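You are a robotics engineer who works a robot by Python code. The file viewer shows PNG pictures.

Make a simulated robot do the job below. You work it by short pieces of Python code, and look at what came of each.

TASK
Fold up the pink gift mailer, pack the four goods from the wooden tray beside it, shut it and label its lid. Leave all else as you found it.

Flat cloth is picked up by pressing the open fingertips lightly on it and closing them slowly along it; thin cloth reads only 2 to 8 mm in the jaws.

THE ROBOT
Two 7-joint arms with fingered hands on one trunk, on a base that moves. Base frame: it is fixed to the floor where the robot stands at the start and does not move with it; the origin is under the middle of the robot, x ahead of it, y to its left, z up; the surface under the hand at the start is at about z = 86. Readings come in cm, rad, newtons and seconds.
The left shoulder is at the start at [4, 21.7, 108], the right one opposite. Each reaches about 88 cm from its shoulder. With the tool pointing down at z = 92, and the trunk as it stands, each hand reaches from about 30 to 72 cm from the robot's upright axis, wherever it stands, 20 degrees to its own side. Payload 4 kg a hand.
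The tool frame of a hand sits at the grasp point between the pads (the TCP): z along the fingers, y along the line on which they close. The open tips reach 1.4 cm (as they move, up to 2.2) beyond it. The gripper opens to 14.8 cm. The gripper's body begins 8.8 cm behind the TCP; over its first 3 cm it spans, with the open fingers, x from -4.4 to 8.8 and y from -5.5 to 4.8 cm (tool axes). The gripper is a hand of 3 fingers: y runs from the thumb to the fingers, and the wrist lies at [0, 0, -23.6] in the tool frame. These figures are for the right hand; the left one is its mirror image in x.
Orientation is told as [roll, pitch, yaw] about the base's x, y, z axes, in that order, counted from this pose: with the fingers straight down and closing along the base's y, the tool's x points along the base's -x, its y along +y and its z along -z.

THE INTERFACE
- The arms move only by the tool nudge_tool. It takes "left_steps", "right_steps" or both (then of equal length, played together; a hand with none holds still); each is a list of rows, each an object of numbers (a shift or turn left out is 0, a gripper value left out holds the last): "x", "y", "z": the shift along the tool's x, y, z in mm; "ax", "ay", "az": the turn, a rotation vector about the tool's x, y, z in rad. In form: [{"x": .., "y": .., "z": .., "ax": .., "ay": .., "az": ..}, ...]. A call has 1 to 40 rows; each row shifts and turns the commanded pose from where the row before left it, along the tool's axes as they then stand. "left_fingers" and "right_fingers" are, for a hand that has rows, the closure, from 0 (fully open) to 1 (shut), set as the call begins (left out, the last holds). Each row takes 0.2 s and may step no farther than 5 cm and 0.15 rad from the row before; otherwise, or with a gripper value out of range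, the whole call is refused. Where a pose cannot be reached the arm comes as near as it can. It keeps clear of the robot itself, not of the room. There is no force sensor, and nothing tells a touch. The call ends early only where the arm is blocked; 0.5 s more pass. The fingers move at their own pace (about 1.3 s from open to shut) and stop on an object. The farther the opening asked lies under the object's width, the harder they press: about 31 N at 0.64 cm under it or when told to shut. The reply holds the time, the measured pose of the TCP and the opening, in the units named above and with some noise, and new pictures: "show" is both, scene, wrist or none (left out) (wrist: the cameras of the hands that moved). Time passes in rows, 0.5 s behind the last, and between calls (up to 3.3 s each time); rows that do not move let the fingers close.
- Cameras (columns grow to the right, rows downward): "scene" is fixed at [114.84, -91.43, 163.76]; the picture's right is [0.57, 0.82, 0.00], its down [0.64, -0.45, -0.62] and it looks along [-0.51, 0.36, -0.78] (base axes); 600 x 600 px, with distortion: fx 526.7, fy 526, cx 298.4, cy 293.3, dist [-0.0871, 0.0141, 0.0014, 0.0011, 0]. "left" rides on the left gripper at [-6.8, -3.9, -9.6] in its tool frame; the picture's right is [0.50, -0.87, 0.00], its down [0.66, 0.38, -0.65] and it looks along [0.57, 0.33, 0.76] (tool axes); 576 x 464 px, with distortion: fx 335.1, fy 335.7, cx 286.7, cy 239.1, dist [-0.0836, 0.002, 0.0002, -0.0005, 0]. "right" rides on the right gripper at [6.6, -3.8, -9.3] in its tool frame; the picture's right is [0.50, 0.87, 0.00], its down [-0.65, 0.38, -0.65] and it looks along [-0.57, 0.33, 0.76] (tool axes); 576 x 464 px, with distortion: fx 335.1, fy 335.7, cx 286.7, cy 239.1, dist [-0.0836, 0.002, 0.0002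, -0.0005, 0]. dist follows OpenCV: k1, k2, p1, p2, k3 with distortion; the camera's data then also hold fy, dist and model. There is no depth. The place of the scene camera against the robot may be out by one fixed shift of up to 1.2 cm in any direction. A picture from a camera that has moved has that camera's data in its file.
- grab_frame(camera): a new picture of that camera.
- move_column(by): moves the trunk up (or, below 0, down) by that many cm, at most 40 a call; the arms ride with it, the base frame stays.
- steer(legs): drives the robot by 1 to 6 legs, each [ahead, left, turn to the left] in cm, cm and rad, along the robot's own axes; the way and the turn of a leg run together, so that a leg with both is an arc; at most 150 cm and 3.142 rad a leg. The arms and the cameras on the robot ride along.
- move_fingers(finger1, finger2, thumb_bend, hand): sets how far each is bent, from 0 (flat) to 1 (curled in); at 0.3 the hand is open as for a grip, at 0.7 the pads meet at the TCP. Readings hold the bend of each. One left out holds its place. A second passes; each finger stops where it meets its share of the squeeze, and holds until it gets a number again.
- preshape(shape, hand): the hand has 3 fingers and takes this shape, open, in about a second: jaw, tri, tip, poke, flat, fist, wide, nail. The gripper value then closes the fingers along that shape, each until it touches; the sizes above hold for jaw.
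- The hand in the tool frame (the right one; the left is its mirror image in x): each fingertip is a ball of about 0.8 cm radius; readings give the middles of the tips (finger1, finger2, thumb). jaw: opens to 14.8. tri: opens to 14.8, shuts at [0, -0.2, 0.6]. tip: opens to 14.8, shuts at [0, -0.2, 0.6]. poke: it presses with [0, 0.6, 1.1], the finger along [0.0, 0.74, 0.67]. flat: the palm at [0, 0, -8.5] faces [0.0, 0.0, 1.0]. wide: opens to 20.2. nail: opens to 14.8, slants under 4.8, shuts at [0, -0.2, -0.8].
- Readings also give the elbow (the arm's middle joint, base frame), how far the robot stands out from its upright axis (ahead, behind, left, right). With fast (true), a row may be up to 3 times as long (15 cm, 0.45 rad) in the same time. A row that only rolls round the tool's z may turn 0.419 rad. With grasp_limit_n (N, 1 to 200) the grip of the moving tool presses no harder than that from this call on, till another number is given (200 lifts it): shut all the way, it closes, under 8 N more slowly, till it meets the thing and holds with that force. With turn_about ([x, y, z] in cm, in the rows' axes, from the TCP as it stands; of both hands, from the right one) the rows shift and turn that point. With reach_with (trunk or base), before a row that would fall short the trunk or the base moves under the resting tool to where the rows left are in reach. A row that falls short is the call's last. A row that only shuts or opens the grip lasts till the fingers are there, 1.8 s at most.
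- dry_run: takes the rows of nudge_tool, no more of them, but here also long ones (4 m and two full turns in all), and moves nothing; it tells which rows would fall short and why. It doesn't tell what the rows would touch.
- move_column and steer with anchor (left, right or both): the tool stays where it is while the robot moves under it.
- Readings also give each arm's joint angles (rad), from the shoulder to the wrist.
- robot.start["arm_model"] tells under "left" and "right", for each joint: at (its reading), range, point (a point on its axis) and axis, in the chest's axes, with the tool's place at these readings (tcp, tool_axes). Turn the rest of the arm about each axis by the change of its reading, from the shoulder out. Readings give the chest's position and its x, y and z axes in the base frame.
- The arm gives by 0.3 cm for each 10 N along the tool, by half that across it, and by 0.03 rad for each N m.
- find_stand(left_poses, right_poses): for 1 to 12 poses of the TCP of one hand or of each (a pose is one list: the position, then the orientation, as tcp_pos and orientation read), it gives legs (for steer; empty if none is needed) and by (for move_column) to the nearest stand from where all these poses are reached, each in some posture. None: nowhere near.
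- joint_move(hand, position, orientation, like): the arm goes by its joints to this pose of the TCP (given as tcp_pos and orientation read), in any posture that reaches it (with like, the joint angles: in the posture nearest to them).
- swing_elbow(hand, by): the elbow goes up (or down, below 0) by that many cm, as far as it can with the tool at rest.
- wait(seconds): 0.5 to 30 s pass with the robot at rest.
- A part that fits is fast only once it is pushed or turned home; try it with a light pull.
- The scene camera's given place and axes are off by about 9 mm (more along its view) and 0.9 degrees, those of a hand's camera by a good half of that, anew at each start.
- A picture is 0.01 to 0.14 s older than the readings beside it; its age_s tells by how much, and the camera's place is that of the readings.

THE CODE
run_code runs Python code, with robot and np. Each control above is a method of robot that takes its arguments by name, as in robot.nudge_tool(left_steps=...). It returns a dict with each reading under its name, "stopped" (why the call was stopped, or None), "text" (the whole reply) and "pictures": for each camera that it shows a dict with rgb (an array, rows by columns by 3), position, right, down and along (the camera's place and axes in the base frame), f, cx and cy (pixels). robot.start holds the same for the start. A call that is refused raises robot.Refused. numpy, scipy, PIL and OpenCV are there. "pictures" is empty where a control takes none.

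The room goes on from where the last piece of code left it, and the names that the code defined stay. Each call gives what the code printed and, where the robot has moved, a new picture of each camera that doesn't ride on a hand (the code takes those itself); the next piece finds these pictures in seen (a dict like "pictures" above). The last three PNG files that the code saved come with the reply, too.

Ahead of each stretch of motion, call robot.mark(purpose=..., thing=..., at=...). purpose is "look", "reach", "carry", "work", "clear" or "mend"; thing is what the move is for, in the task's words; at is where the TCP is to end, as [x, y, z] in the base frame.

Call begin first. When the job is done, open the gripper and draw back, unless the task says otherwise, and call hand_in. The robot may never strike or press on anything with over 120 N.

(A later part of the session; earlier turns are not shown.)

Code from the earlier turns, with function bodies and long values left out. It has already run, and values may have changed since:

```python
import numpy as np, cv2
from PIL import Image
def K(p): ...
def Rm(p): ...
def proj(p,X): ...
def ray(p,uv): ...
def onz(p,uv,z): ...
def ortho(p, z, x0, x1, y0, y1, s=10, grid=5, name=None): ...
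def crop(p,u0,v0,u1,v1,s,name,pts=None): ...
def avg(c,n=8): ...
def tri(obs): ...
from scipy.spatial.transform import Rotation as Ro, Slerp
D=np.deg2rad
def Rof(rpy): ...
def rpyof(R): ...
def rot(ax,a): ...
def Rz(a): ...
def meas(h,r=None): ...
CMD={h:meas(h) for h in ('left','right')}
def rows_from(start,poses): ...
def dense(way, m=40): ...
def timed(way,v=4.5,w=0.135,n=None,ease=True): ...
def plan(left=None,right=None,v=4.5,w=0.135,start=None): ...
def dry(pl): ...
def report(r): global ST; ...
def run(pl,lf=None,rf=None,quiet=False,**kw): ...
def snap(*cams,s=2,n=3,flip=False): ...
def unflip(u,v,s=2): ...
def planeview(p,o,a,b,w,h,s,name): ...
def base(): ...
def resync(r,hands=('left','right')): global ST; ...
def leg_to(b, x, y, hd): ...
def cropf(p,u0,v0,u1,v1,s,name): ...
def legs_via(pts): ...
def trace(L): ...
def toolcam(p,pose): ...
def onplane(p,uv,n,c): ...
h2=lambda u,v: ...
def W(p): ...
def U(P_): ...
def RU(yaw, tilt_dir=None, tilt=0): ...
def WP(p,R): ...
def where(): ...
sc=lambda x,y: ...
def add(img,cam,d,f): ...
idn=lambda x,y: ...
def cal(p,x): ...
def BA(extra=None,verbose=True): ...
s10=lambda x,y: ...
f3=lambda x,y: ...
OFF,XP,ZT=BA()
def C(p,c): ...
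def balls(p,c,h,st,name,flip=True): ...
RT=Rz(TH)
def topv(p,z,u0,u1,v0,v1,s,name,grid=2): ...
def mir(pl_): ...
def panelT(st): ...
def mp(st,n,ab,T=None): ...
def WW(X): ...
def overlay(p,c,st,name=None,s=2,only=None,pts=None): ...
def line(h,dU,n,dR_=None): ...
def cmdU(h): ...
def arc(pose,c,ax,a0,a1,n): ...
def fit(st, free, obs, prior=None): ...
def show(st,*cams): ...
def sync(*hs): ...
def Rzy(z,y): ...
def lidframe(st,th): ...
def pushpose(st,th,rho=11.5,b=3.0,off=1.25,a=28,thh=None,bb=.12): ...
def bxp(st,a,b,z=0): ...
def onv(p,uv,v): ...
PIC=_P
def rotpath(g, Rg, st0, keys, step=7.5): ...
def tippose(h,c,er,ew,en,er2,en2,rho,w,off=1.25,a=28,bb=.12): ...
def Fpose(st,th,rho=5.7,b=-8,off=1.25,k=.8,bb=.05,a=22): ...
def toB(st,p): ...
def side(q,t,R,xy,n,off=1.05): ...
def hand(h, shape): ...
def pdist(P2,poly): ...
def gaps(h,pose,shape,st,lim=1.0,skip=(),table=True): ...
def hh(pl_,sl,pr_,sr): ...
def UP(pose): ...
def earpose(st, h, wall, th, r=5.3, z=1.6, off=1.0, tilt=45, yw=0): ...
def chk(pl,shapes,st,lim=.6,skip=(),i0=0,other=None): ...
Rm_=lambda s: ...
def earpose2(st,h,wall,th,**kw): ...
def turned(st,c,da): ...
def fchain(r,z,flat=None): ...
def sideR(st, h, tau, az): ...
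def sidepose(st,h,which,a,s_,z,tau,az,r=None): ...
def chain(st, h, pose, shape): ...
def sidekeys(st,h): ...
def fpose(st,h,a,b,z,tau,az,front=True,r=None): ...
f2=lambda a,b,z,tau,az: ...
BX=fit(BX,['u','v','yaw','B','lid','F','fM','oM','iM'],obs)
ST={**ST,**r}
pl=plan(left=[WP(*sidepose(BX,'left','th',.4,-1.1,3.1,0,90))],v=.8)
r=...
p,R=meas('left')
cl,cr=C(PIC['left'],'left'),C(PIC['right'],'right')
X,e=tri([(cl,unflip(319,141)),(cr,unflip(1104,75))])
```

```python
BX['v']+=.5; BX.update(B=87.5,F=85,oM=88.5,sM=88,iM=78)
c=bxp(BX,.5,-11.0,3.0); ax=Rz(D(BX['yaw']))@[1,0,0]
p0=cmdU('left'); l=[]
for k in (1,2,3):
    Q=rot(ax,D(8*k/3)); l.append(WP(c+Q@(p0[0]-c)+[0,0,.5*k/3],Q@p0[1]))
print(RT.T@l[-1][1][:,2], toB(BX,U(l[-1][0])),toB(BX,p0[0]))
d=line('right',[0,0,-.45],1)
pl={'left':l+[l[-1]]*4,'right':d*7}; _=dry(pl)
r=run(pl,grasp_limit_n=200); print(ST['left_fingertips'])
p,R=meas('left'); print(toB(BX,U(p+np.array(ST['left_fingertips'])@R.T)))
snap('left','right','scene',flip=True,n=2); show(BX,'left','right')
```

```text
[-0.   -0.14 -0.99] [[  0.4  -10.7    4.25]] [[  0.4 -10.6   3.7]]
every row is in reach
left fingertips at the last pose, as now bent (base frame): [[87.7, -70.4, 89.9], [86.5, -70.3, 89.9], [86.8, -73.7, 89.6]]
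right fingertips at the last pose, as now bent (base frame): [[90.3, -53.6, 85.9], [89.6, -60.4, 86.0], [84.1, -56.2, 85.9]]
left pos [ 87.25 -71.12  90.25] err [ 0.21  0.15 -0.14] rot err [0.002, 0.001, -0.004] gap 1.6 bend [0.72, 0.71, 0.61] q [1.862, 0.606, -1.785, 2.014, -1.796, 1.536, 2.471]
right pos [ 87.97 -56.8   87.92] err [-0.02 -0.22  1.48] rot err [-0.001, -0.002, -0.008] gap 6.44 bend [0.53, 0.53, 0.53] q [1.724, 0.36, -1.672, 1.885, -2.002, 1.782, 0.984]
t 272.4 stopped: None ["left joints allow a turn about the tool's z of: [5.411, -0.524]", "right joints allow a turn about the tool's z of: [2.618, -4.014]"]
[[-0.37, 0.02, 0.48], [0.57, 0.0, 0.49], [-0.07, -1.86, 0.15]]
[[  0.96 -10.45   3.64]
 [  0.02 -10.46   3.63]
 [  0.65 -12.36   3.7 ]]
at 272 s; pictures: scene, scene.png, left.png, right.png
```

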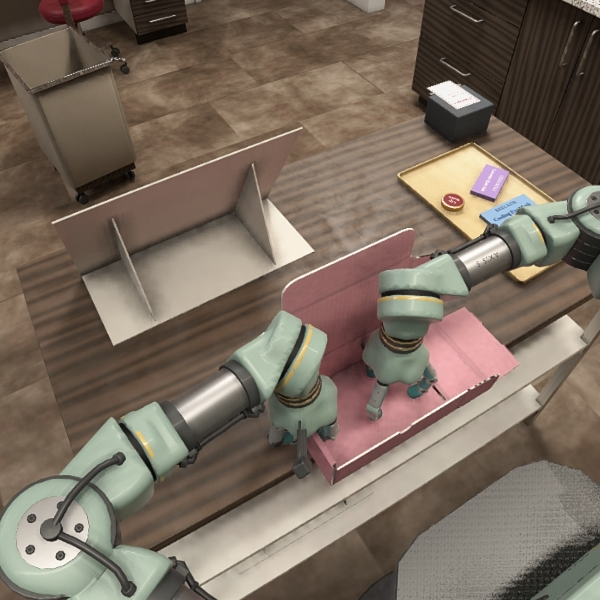

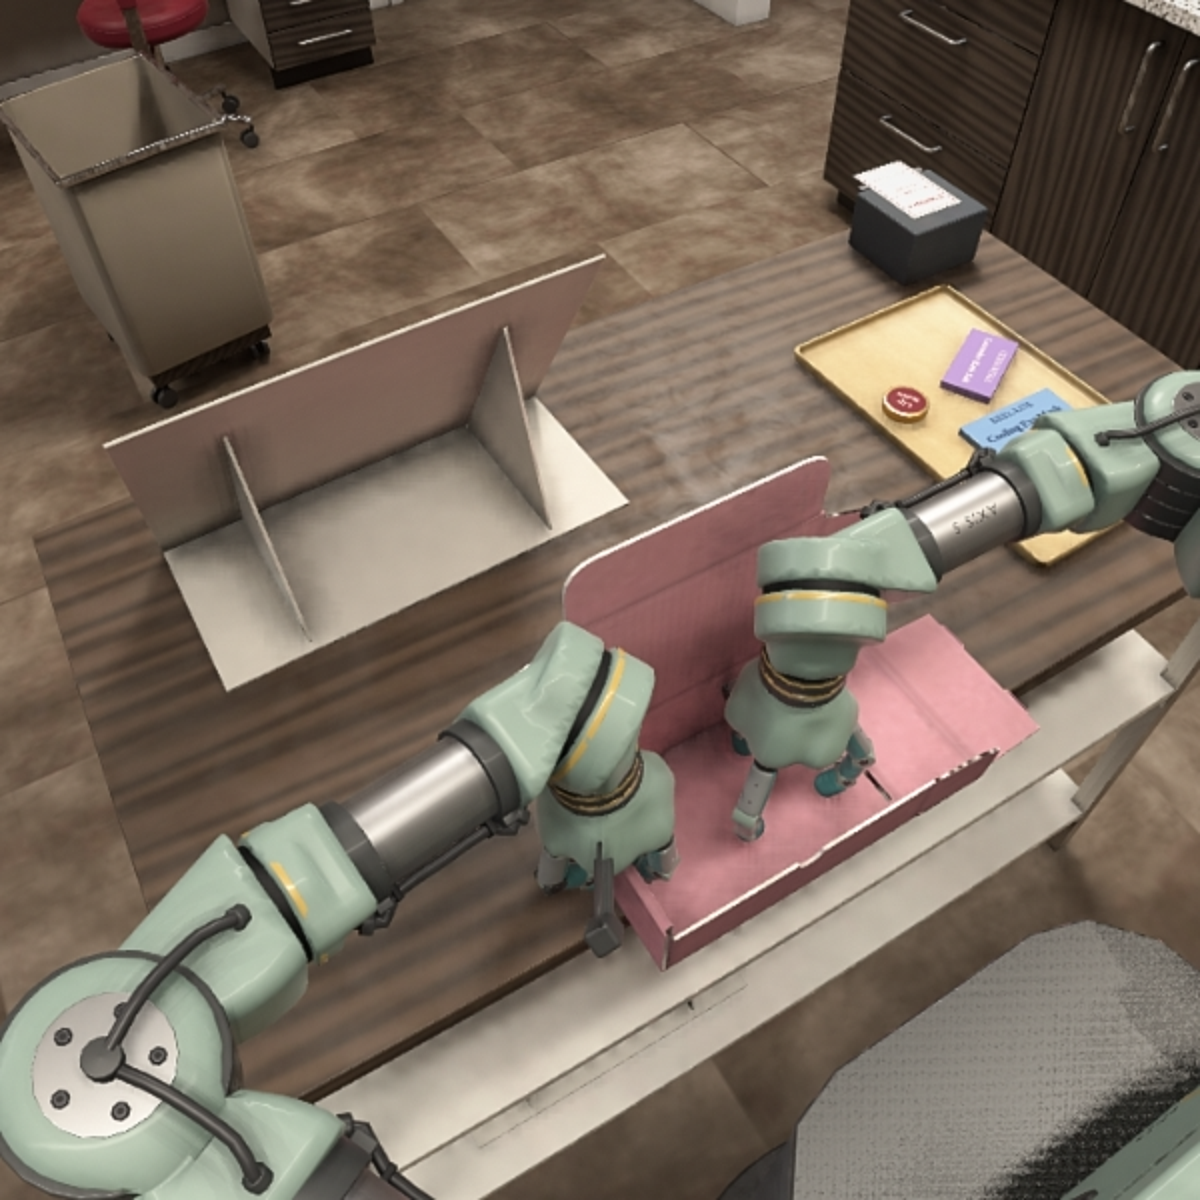

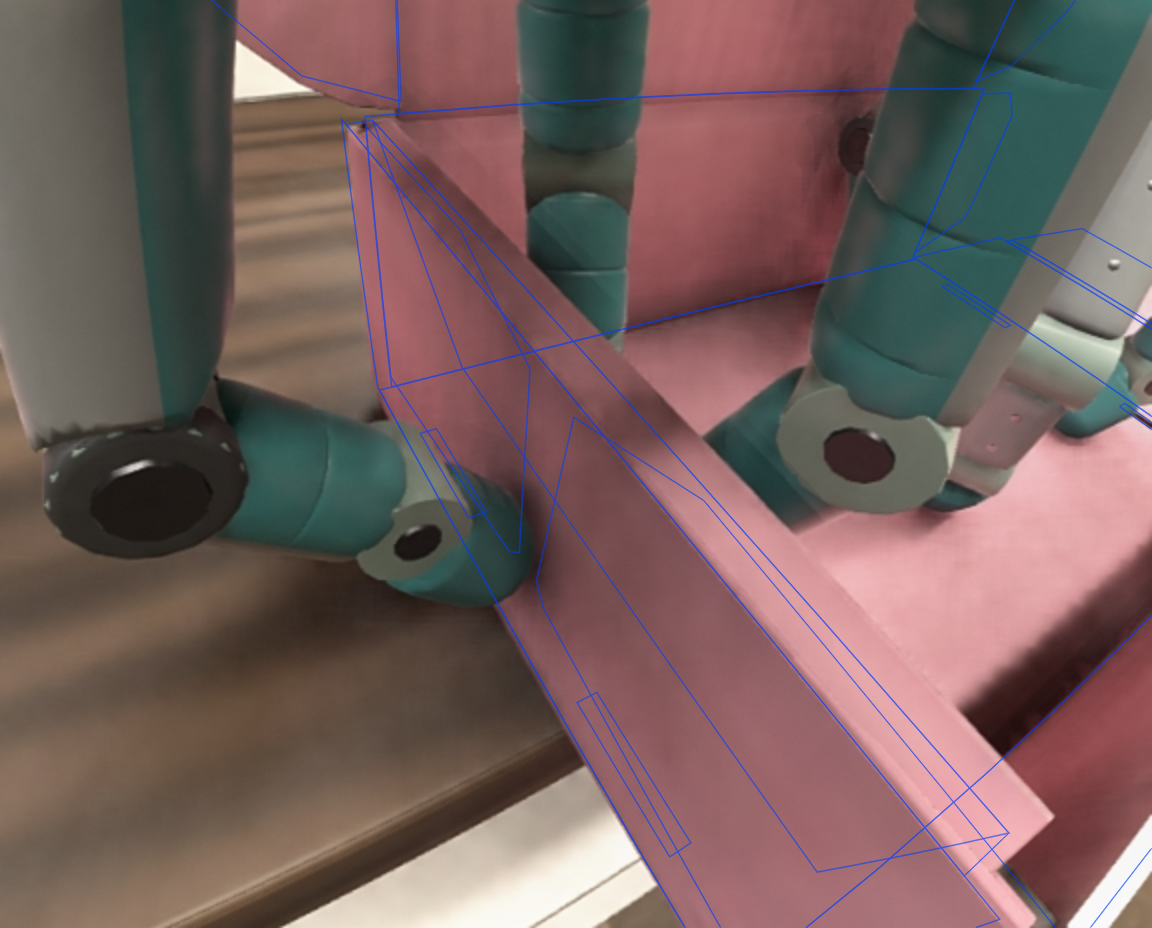

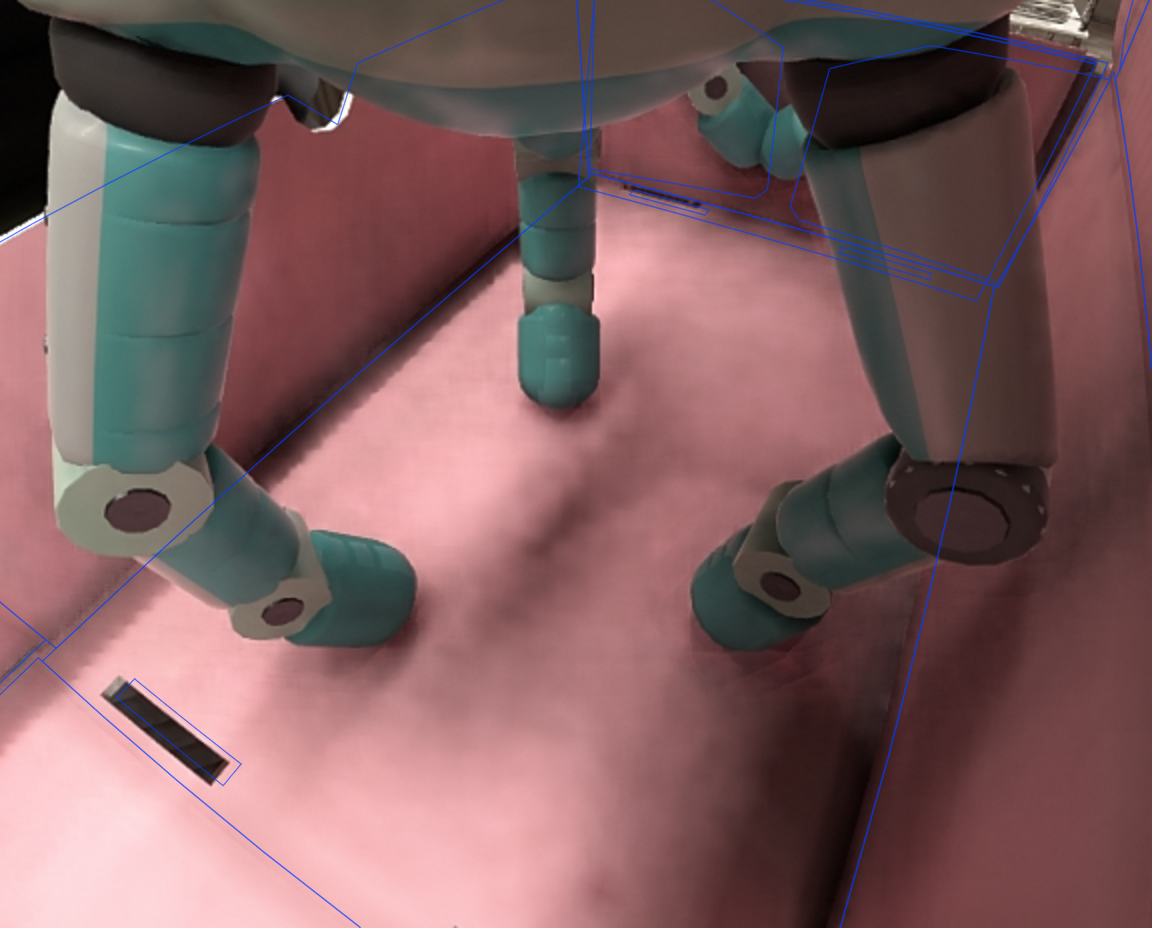

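```python
cropf(PIC['right'],560,20,1152,340,2.2,'a.png')
c=bxp(BX,.5,-11.45,3.65); p0=cmdU('left'); l=[]
for k in (1,2,3,4):
    Q=rot(ax,D(-11*k/4)); l.append(WP(c+Q@(p0[0]-c)-[0,0,1.2*k/4],Q@p0[1]))
pl={'left':l+[l[-1]]*2}; _=dry(pl)
robot.mark(purpose="work", thing="left inner wall of the mailer (press its tabs home)", at=l[-1][0].round(1).tolist())
r=run(pl); print(ST['left_fingertips']); print([k for k in r.keys()])
p,R=meas('left'); print(toB(BX,U(p+np.array(ST['left_fingertips'])@R.T)))
snap('left','right','scene',flip=True,n=6); BX.update(oM=90,sM=90,iM=90); show(BX,'left'); cropf(PIC['right'],560,20,1152,340,2.2,'b.png')
Image.open('a.png').save('a.png')
```

```text
every row is in reach
left fingertips at the last pose, as now bent (base frame): [[87.4, -71.3, 88.6], [86.6, -71.2, 88.6], [86.9, -73.1, 89.0]]
left pos [ 87.2  -71.1   89.91] err [0.15 0.07 0.88] rot err [0.005, 0.008, 0.001] gap 1.53 bend [0.72, 0.72, 0.61] q [1.932, 0.461, -1.883, 1.967, -1.829, 1.635, 2.499]
right pos [ 88.01 -56.97  87.86] err [ 0.02 -0.39  1.42] rot err [0.0, -0.005, -0.004] gap 6.23 bend [0.53, 0.53, 0.53] q [1.724, 0.358, -1.674, 1.878, -1.998, 1.78, 0.977]
t 274.2 stopped: None ["left joints allow a turn about the tool's z of: [5.411, -0.524]"]
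[[-0.37, 0.02, 0.48], [0.57, 0.0, 0.49], [0.05, -1.95, 0.32]]
['stopped', 'text', 'clock', 'left_tcp_pos', 'left_orientation', 'left_finger_gap', 'left_shape', 'left_bend', 'left_fingertips', 'left_joint angles', 'left_elbow', 'right_tcp_pos', 'right_orientation', 'right_finger_gap', 'right_shape', 'right_bend', 'right_fingertips', 'right_joint angles', 'right_elbow', "left joints allow a turn about the tool's z of", 'trunk travel left (down, up)', 'robot x, y, heading', 'stands out', 'chest position', 'chest axes', 'pictures']
[[  0.91 -10.52   3.29]
 [ -0.03 -10.55   3.29]
 [  0.49 -12.48   3.54]]
at 274 s; pictures: scene, left.png, b.png, a.png
```

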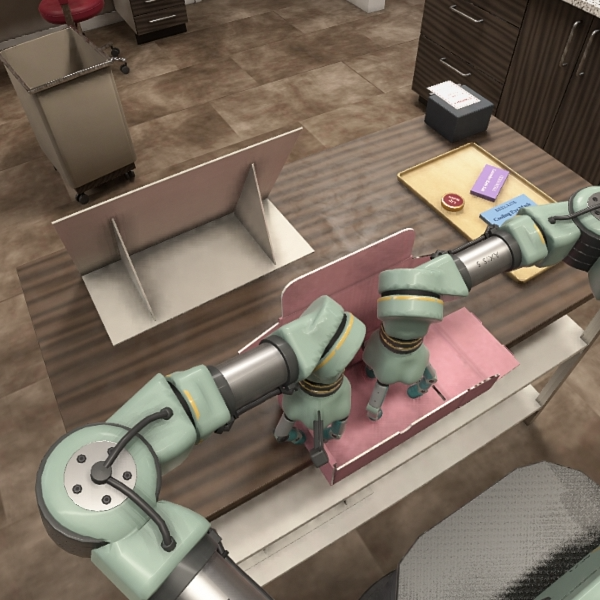

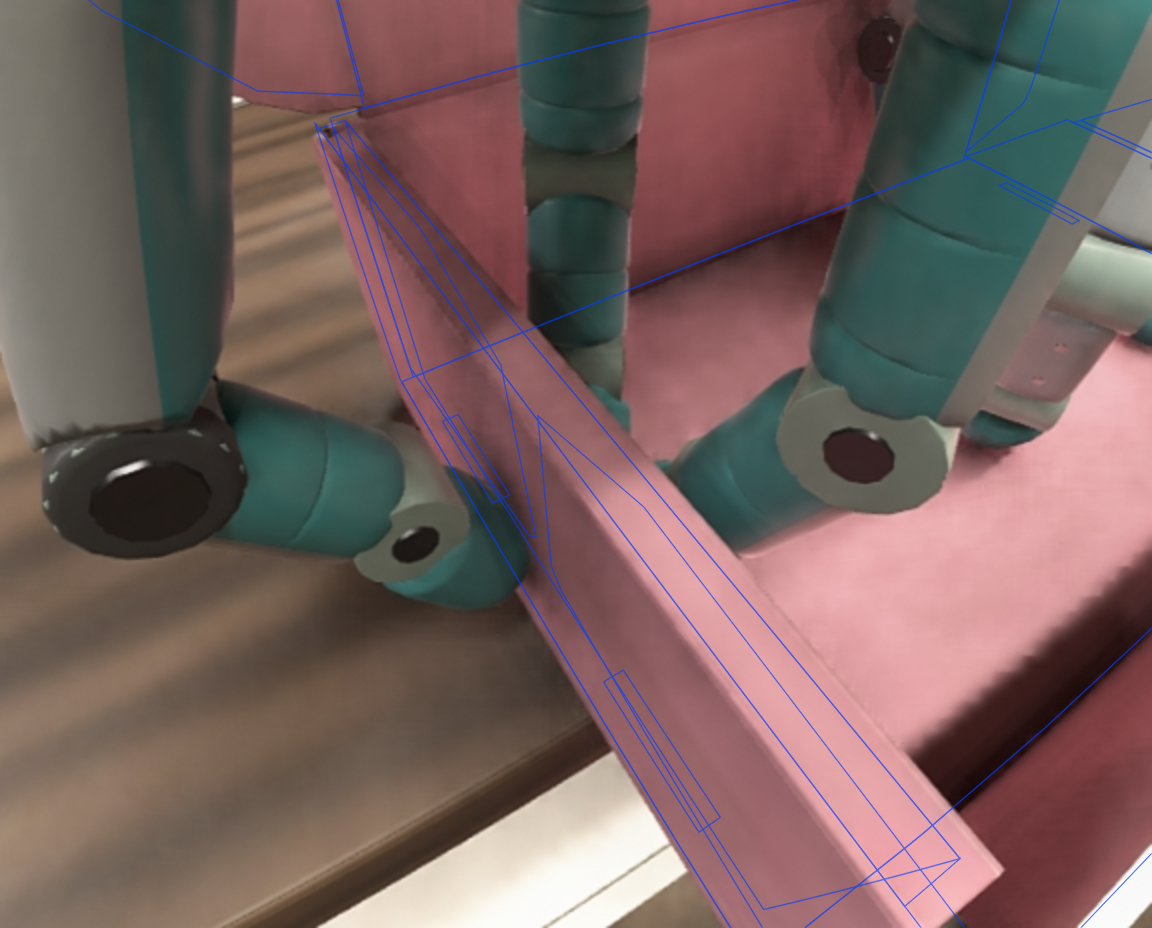

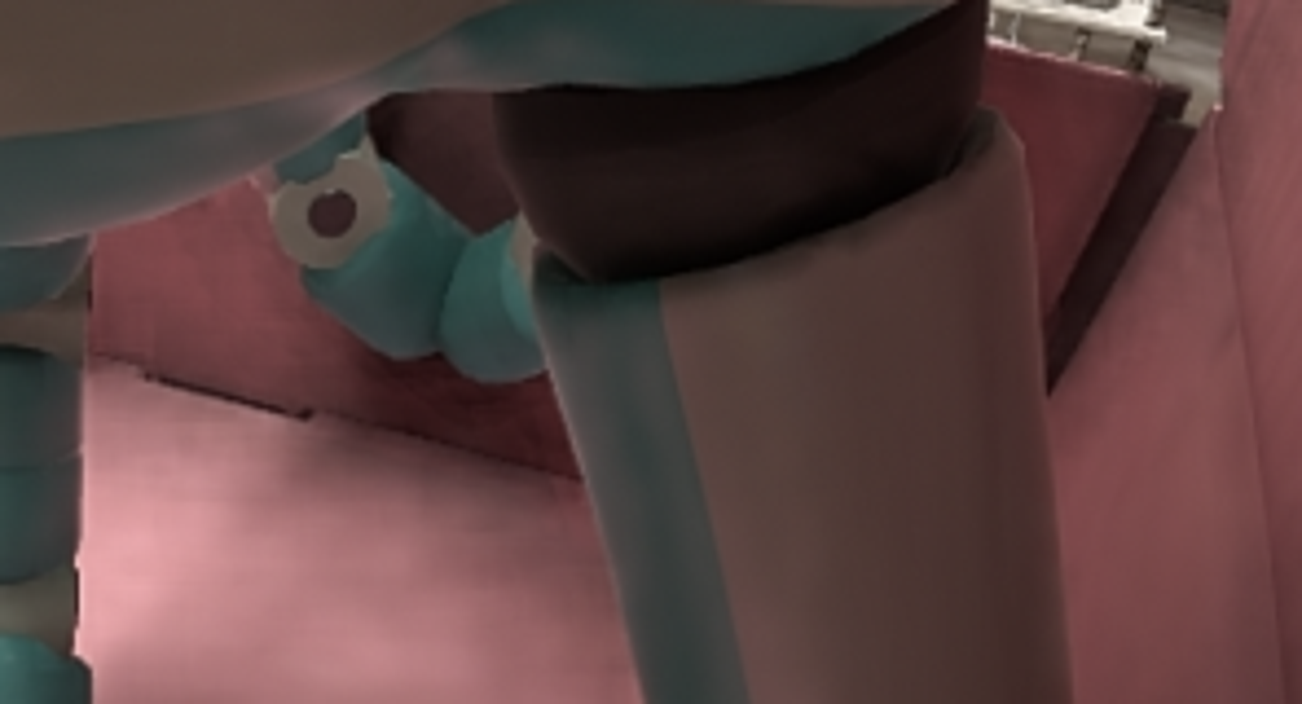

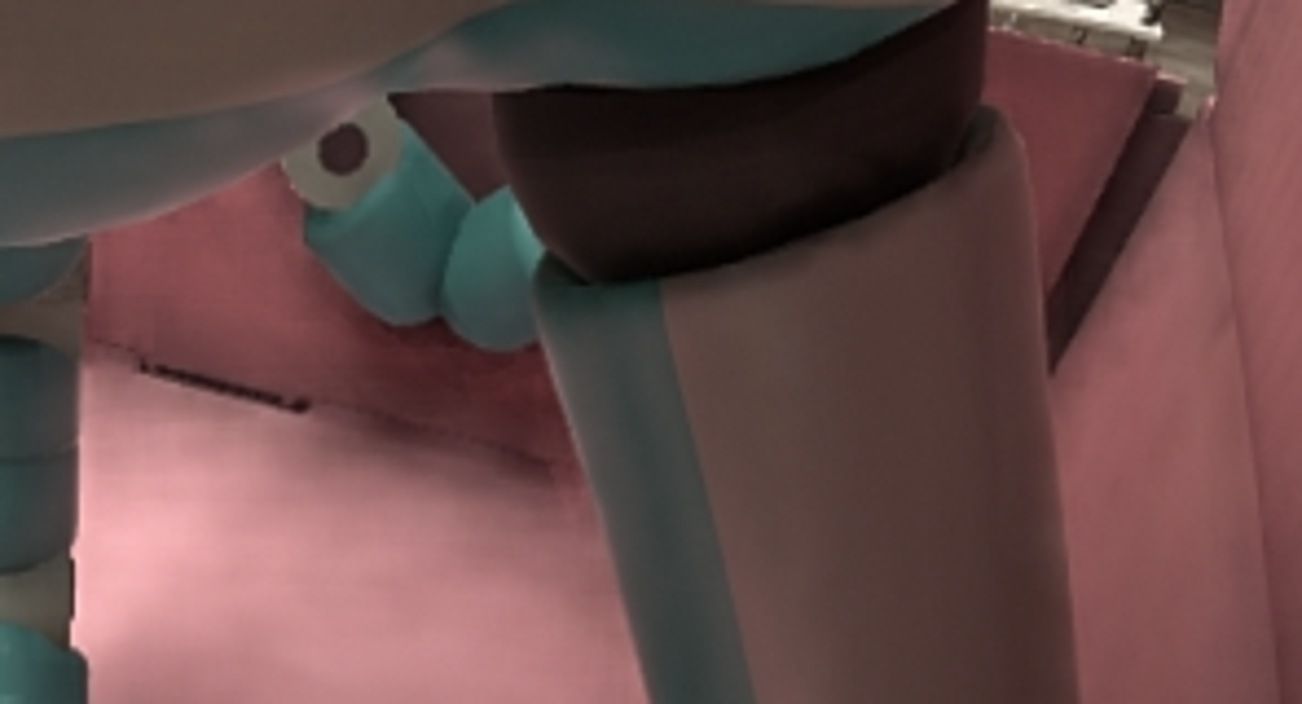

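```python
r=robot.wait(seconds=6); ST={**ST,**r}
robot.mark(purpose="clear", thing="left side wall of the mailer", at=(CMD['left'][0]+[0,0,.85]).round(1).tolist())
l=line('left',[0,0,.8],1); d=line('right',[0,0,.45],1)
r=run({'left':l*1,'right':d})
l=[CMD['left']]*5
r=run({'left':l},lf=.58); print(ST['left_fingertips'])
p,R=meas('left'); print(toB(BX,U(p+np.array(ST['left_fingertips'])@R.T)))
snap('left','right','scene',flip=True,n=6); show(BX,'left'); cropf(PIC['right'],560,20,1152,340,2.2,'b.png')
```

```text
left pos [ 87.23 -71.1   89.97] err [0.18 0.07 0.14] rot err [0.001, 0.001, -0.0] gap 1.51 bend [0.72, 0.71, 0.61] q [1.936, 0.464, -1.88, 1.967, -1.822, 1.641, 2.494]
right pos [ 88.1  -56.46  87.67] err [0.11 0.12 0.78] rot err [0.003, -0.002, -0.005] gap 5.79 bend [0.55, 0.56, 0.55] q [1.726, 0.365, -1.674, 1.894, -2.004, 1.782, 0.986]
t 280.9 stopped: None ["left joints allow a turn about the tool's z of: [5.411, -0.524]", "right joints allow a turn about the tool's z of: [2.618, -4.014]"]
left pos [ 87.12 -71.2   89.98] err [ 0.07 -0.03  0.15] rot err [-0.004, 0.0, -0.001] gap 6.34 bend [0.53, 0.53, 0.53] q [1.937, 0.464, -1.883, 1.969, -1.822, 1.644, 2.491]
right pos [ 88.1  -56.48  87.68] err [0.11 0.1  0.79] rot err [0.003, 0.0, -0.005] gap 5.83 bend [0.55, 0.55, 0.55] q [1.726, 0.365, -1.676, 1.894, -2.005, 1.782, 0.988]
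t 284.2 stopped: None ["left joints allow a turn about the tool's z of: [5.411, -0.524]"]
[[-3.39, 2.04, 0.62], [3.26, 1.82, 0.5], [-0.02, -3.87, 0.64]]
[[  3.86  -8.63   3.11]
 [ -2.79  -8.84   3.24]
 [  0.49 -14.53   3.42]]
at 284 s; pictures: scene, scene.png, left.png, b.png
```

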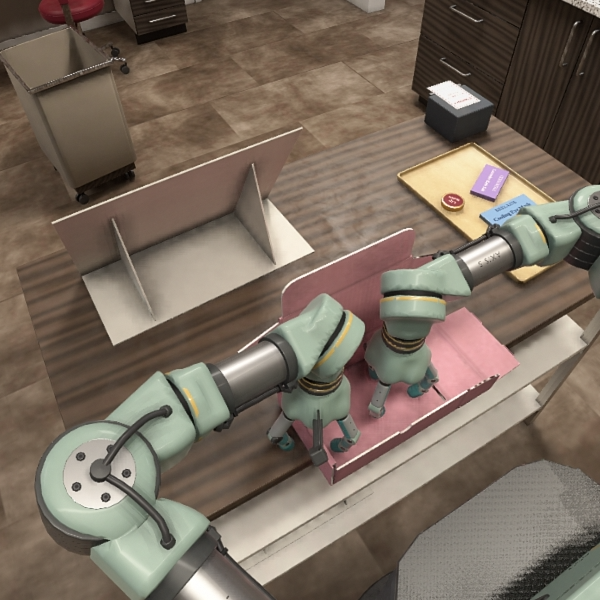

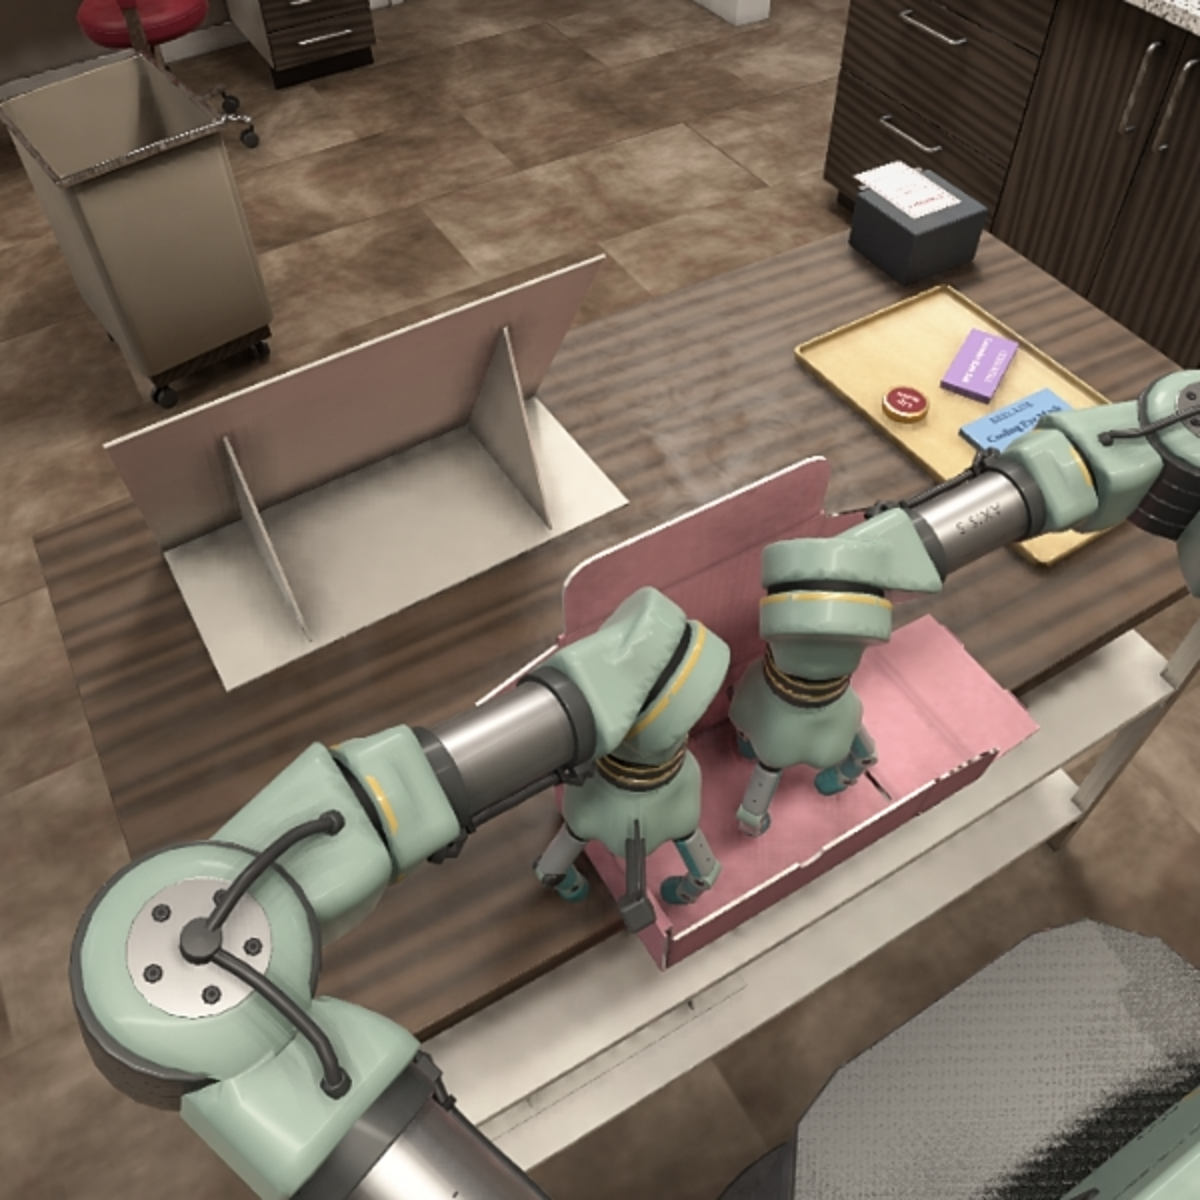

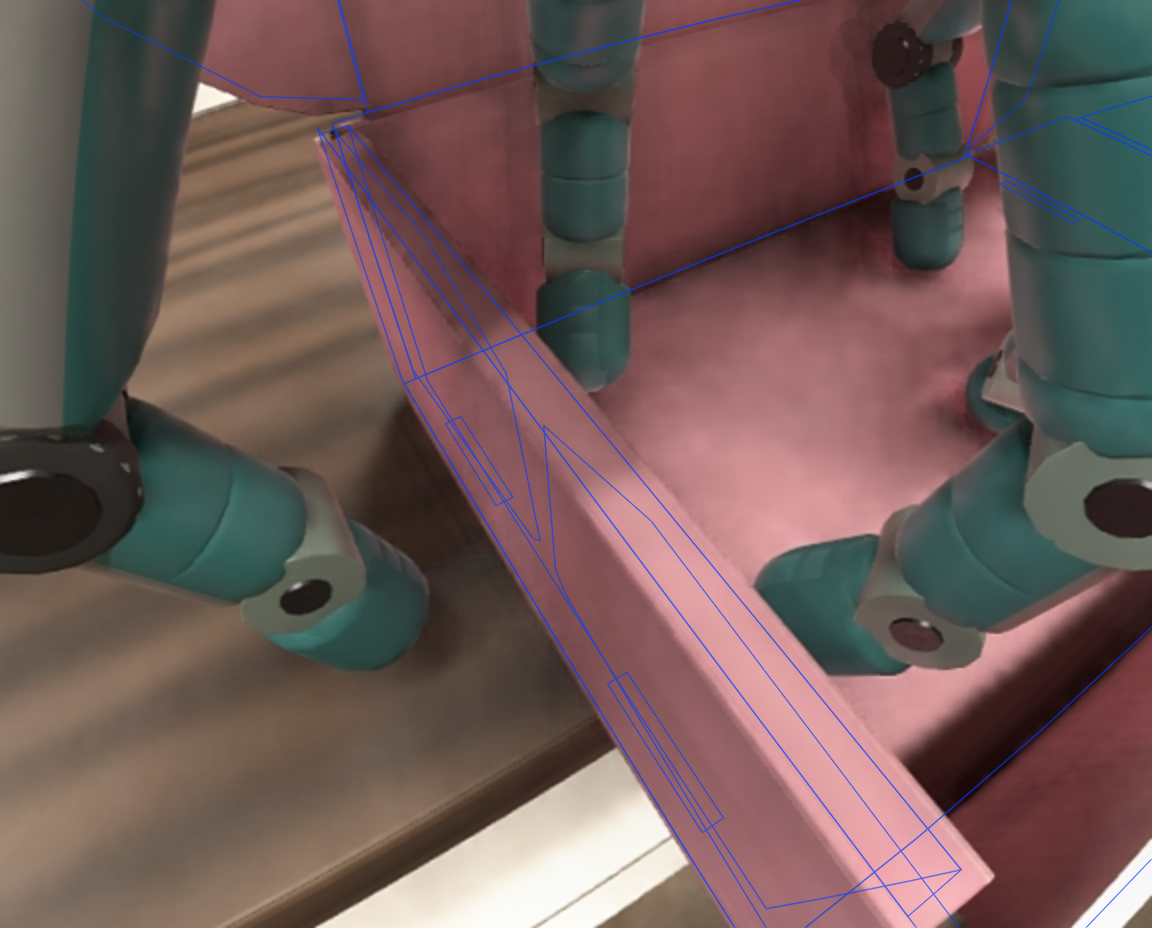

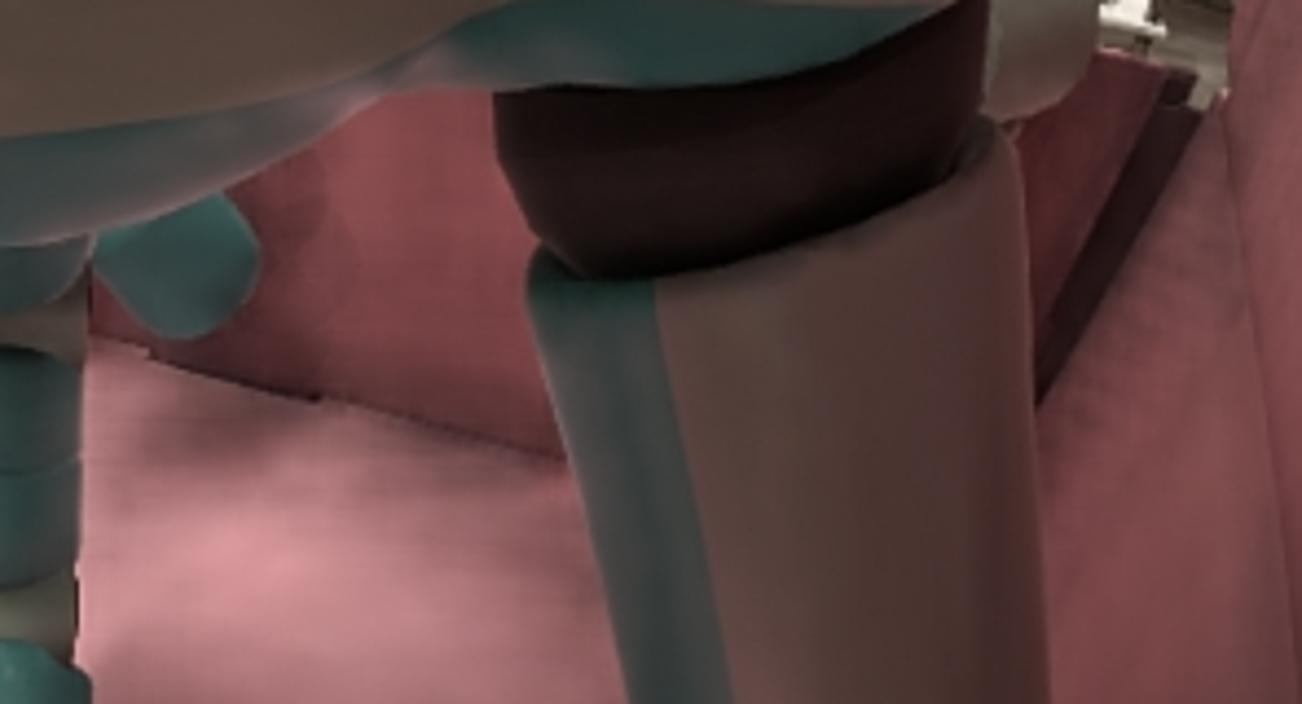

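```python
show(BX,'right')
obs=[('scene','iP',(-7.08,26.53),(930,615)),('scene','iP',(7.08,26.53),(1039,730)),('scene','base',(7.65,-11.85),(665,968)),('scene','F',(14.85,-11.5),(673,938)),('scene','F',(13.8,0),(806,866)),('scene','fM',(-26.9,-16.9),(476,704)),
('left','B',(-14.8,-11.5),(333,131)),('left','lid',(-14.8,-10.75),(365,112))]
B2=fit(BX,['u','v','yaw','B','F'],obs)
sync('left'); CMD['left']=(CMD['left'][0]-[0,0,.05],CMD['left'][1])
SL=(3.9,)*3
Rl=RU(BX['yaw']-90); hl=bxp(BX,.2,-3.3,2.2)
wl=[WP(bxp(BX,.7,-10.8,8.6),RU(172)),WP(bxp(BX,1.3,-7.5,9.6),RU(135)),WP(bxp(BX,.9,-4.0,6.5),RU(98)),WP(hl,Rl)]
Re=earpose(BX,'right',-1,0)[1]; Rr0=cmdU('right')[1]; sl=Slerp([0,1],Ro.from_matrix([Rr0,Re])); Rm_=lambda s:sl([s]).as_matrix()[0]
wr=[WP(bxp(BX,.7,5.5,3.6),Rr0),WP(bxp(BX,1.6,12,5.5),Rm_(.2)),WP(bxp(BX,0,20,6.5),Rm_(.6)),WP(bxp(BX,-6,25.5,6.3),Re)]
pl=plan(left=wl,right=wr,w=.14); print(len(pl['left'])); chk(pl,{'left':SL,'right':SL},BX,.6,other=True); _=dry(pl)
```

```text
{'u': (-15.85, 0.15), 'v': (-1.2, 0.06), 'yaw': (180.06, 0.34), 'B': (87.09, 0.9), 'F': (85.11, 2.0)}
res [0.5 0.5 2.1 0.4 1.9 0.2 1.1 0.6]
14
left 4 [ 1.2 -9.1  9.5] {('oM', 'thtip'): 0.6, ('sM', 'thtip'): 0.6} 
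left 5 [ 1.3 -8.3  9.6] {('sM', 'thtip'): 0.57, ('iM', 'thtip'): 0.57} 
left 13 [ 0.2 -3.3  2.2] {('base', 'f1tip'): 0.4, ('base', 'f2tip'): 0.4, ('base', 'thtip'): 0.4, ('B', 'thmid'): 0.43, ('lid', 'thmid'): 0.45, ('table', 'f1tip'): 0.57, ('table', 'f2tip'): 0.57, ('table', 'thtip'): 0.57} 
every row is in reach
left fingertips at the last pose, as now bent (base frame): [[89.1, -67.5, 87.7], [89.7, -60.7, 87.8], [83.6, -63.5, 87.7]]
right fingertips at the last pose, as now bent (base frame): [[87.2, -36.6, 93.4], [80.9, -35.9, 93.4], [84.4, -32.5, 89.6]]
at 284 s; pictures: scene, right.png
```

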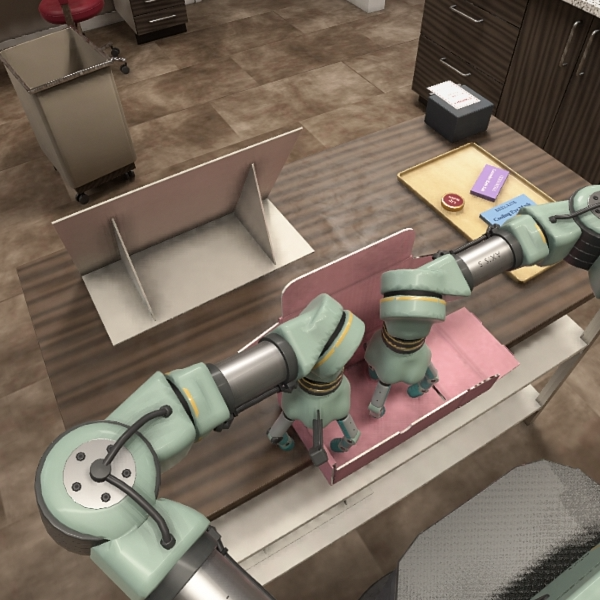

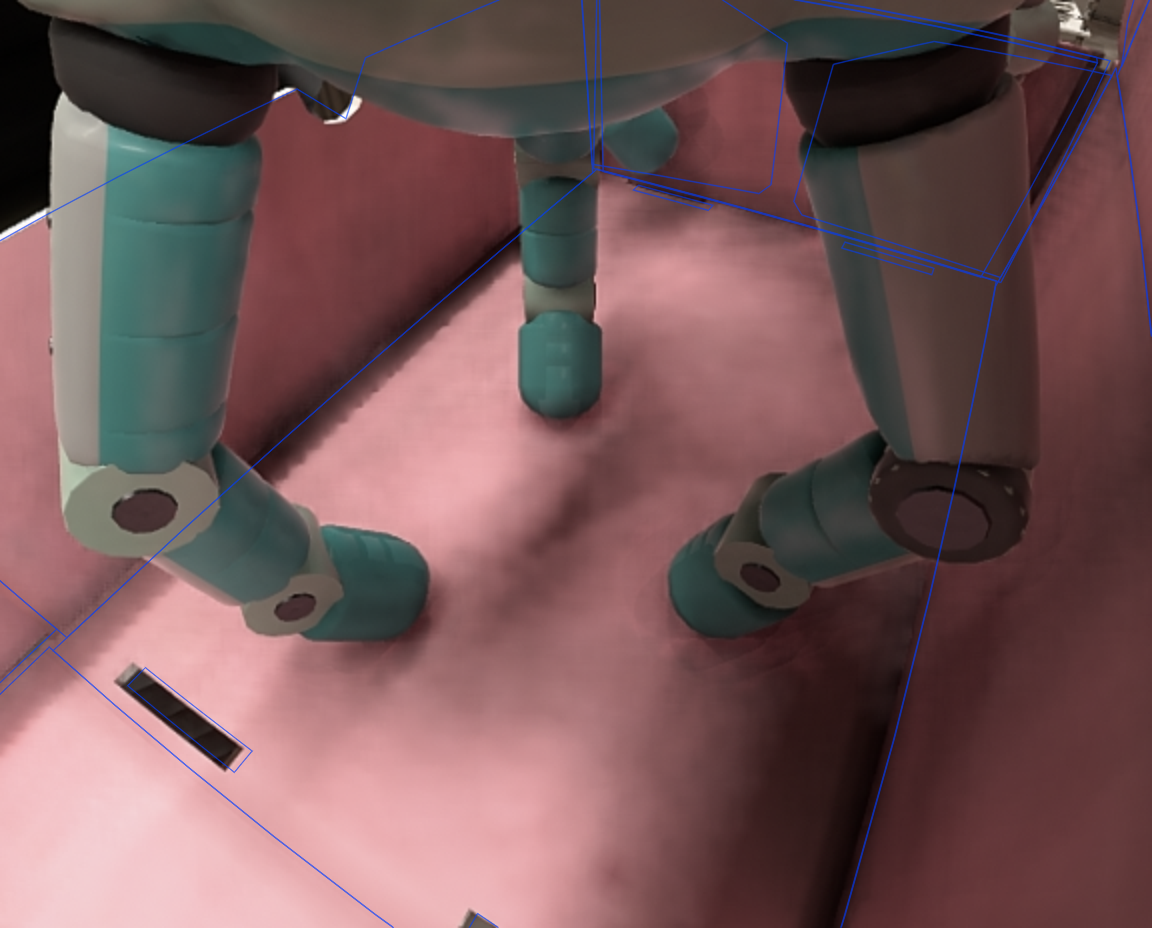

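```python
BX.update(u=-15.82,v=-1.2,yaw=179.95,B=87.1,F=85)
hl=bxp(BX,.05,-3.3,2.2); wl[-1]=WP(hl,Rl)
up=line('right',[0,0,1.25],1); l0=line('left',[0,0,1.2],1)
pl=plan(left=wl,right=wr,w=.14,start={'left':l0[-1],'right':up[-1]})
pl['left']=l0+pl['left']+[WP(hl-[0,0,d],Rl) for d in (.55,1.05,1.5)]; pl['right']=up+pl['right']+[pl['right'][-1]]*3
_=dry(pl)
if 'every row' in _['text']:
    robot.mark(purpose="reach", thing="floor of the mailer (left hand holds) and back-right ear", at=W(hl).round(1).tolist())
    r=run(pl); print(ST['left_fingertips'])
    r=robot.preshape(shape='flat',hand='right'); report(r)
    snap('left','right','scene',flip=True,n=2); show(BX,'left','right','scene')
```

```text
every row is in reach
left fingertips at the last pose, as now bent (base frame): [[89.1, -67.5, 86.2], [89.6, -60.7, 86.3], [83.6, -63.5, 86.2]]
right fingertips at the last pose, as now bent (base frame): [[87.2, -36.6, 93.4], [80.9, -35.9, 93.4], [84.3, -32.5, 89.6]]
left pos [ 87.24 -63.75  87.6 ] err [-0.27  0.12  0.76] rot err [0.001, 0.013, 0.004] gap 5.42 bend [0.59, 0.59, 0.55] q [1.885, 0.298, -1.887, 1.876, -1.798, 1.515, 1.054]
right pos [ 84.18 -34.6   92.47] err [0.04 0.02 0.03] rot err [-0.005, -0.003, 0.005] gap 6.27 bend [0.53, 0.53, 0.53] q [1.408, 1.093, -1.304, 1.597, -1.41, 1.574, 1.555]
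t 289.3 stopped: None ["left joints allow a turn about the tool's z of: [4.014, -2.618]", "right joints allow a turn about the tool's z of: [1.396, -4.538]"]
[[-2.54, 1.53, 0.42], [2.65, 1.53, 0.37], [0.0, -3.39, 0.37]]
left pos [ 87.27 -63.75  87.59] err [-0.24  0.12  0.75] rot err [0.004, 0.009, 0.005] gap 5.64 bend [0.58, 0.59, 0.54] q [1.885, 0.298, -1.887, 1.873, -1.794, 1.515, 1.049]
right pos [ 84.2  -34.61  92.49] err [0.06 0.01 0.05] rot err [-0.005, -0.003, 0.005] gap 0.0 bend [0.59, 0.59, 0.79] q [1.408, 1.093, -1.304, 1.597, -1.41, 1.574, 1.555]
t 290.2 stopped: None []
at 290 s; pictures: scene, left.png, right.png, scene.png
```

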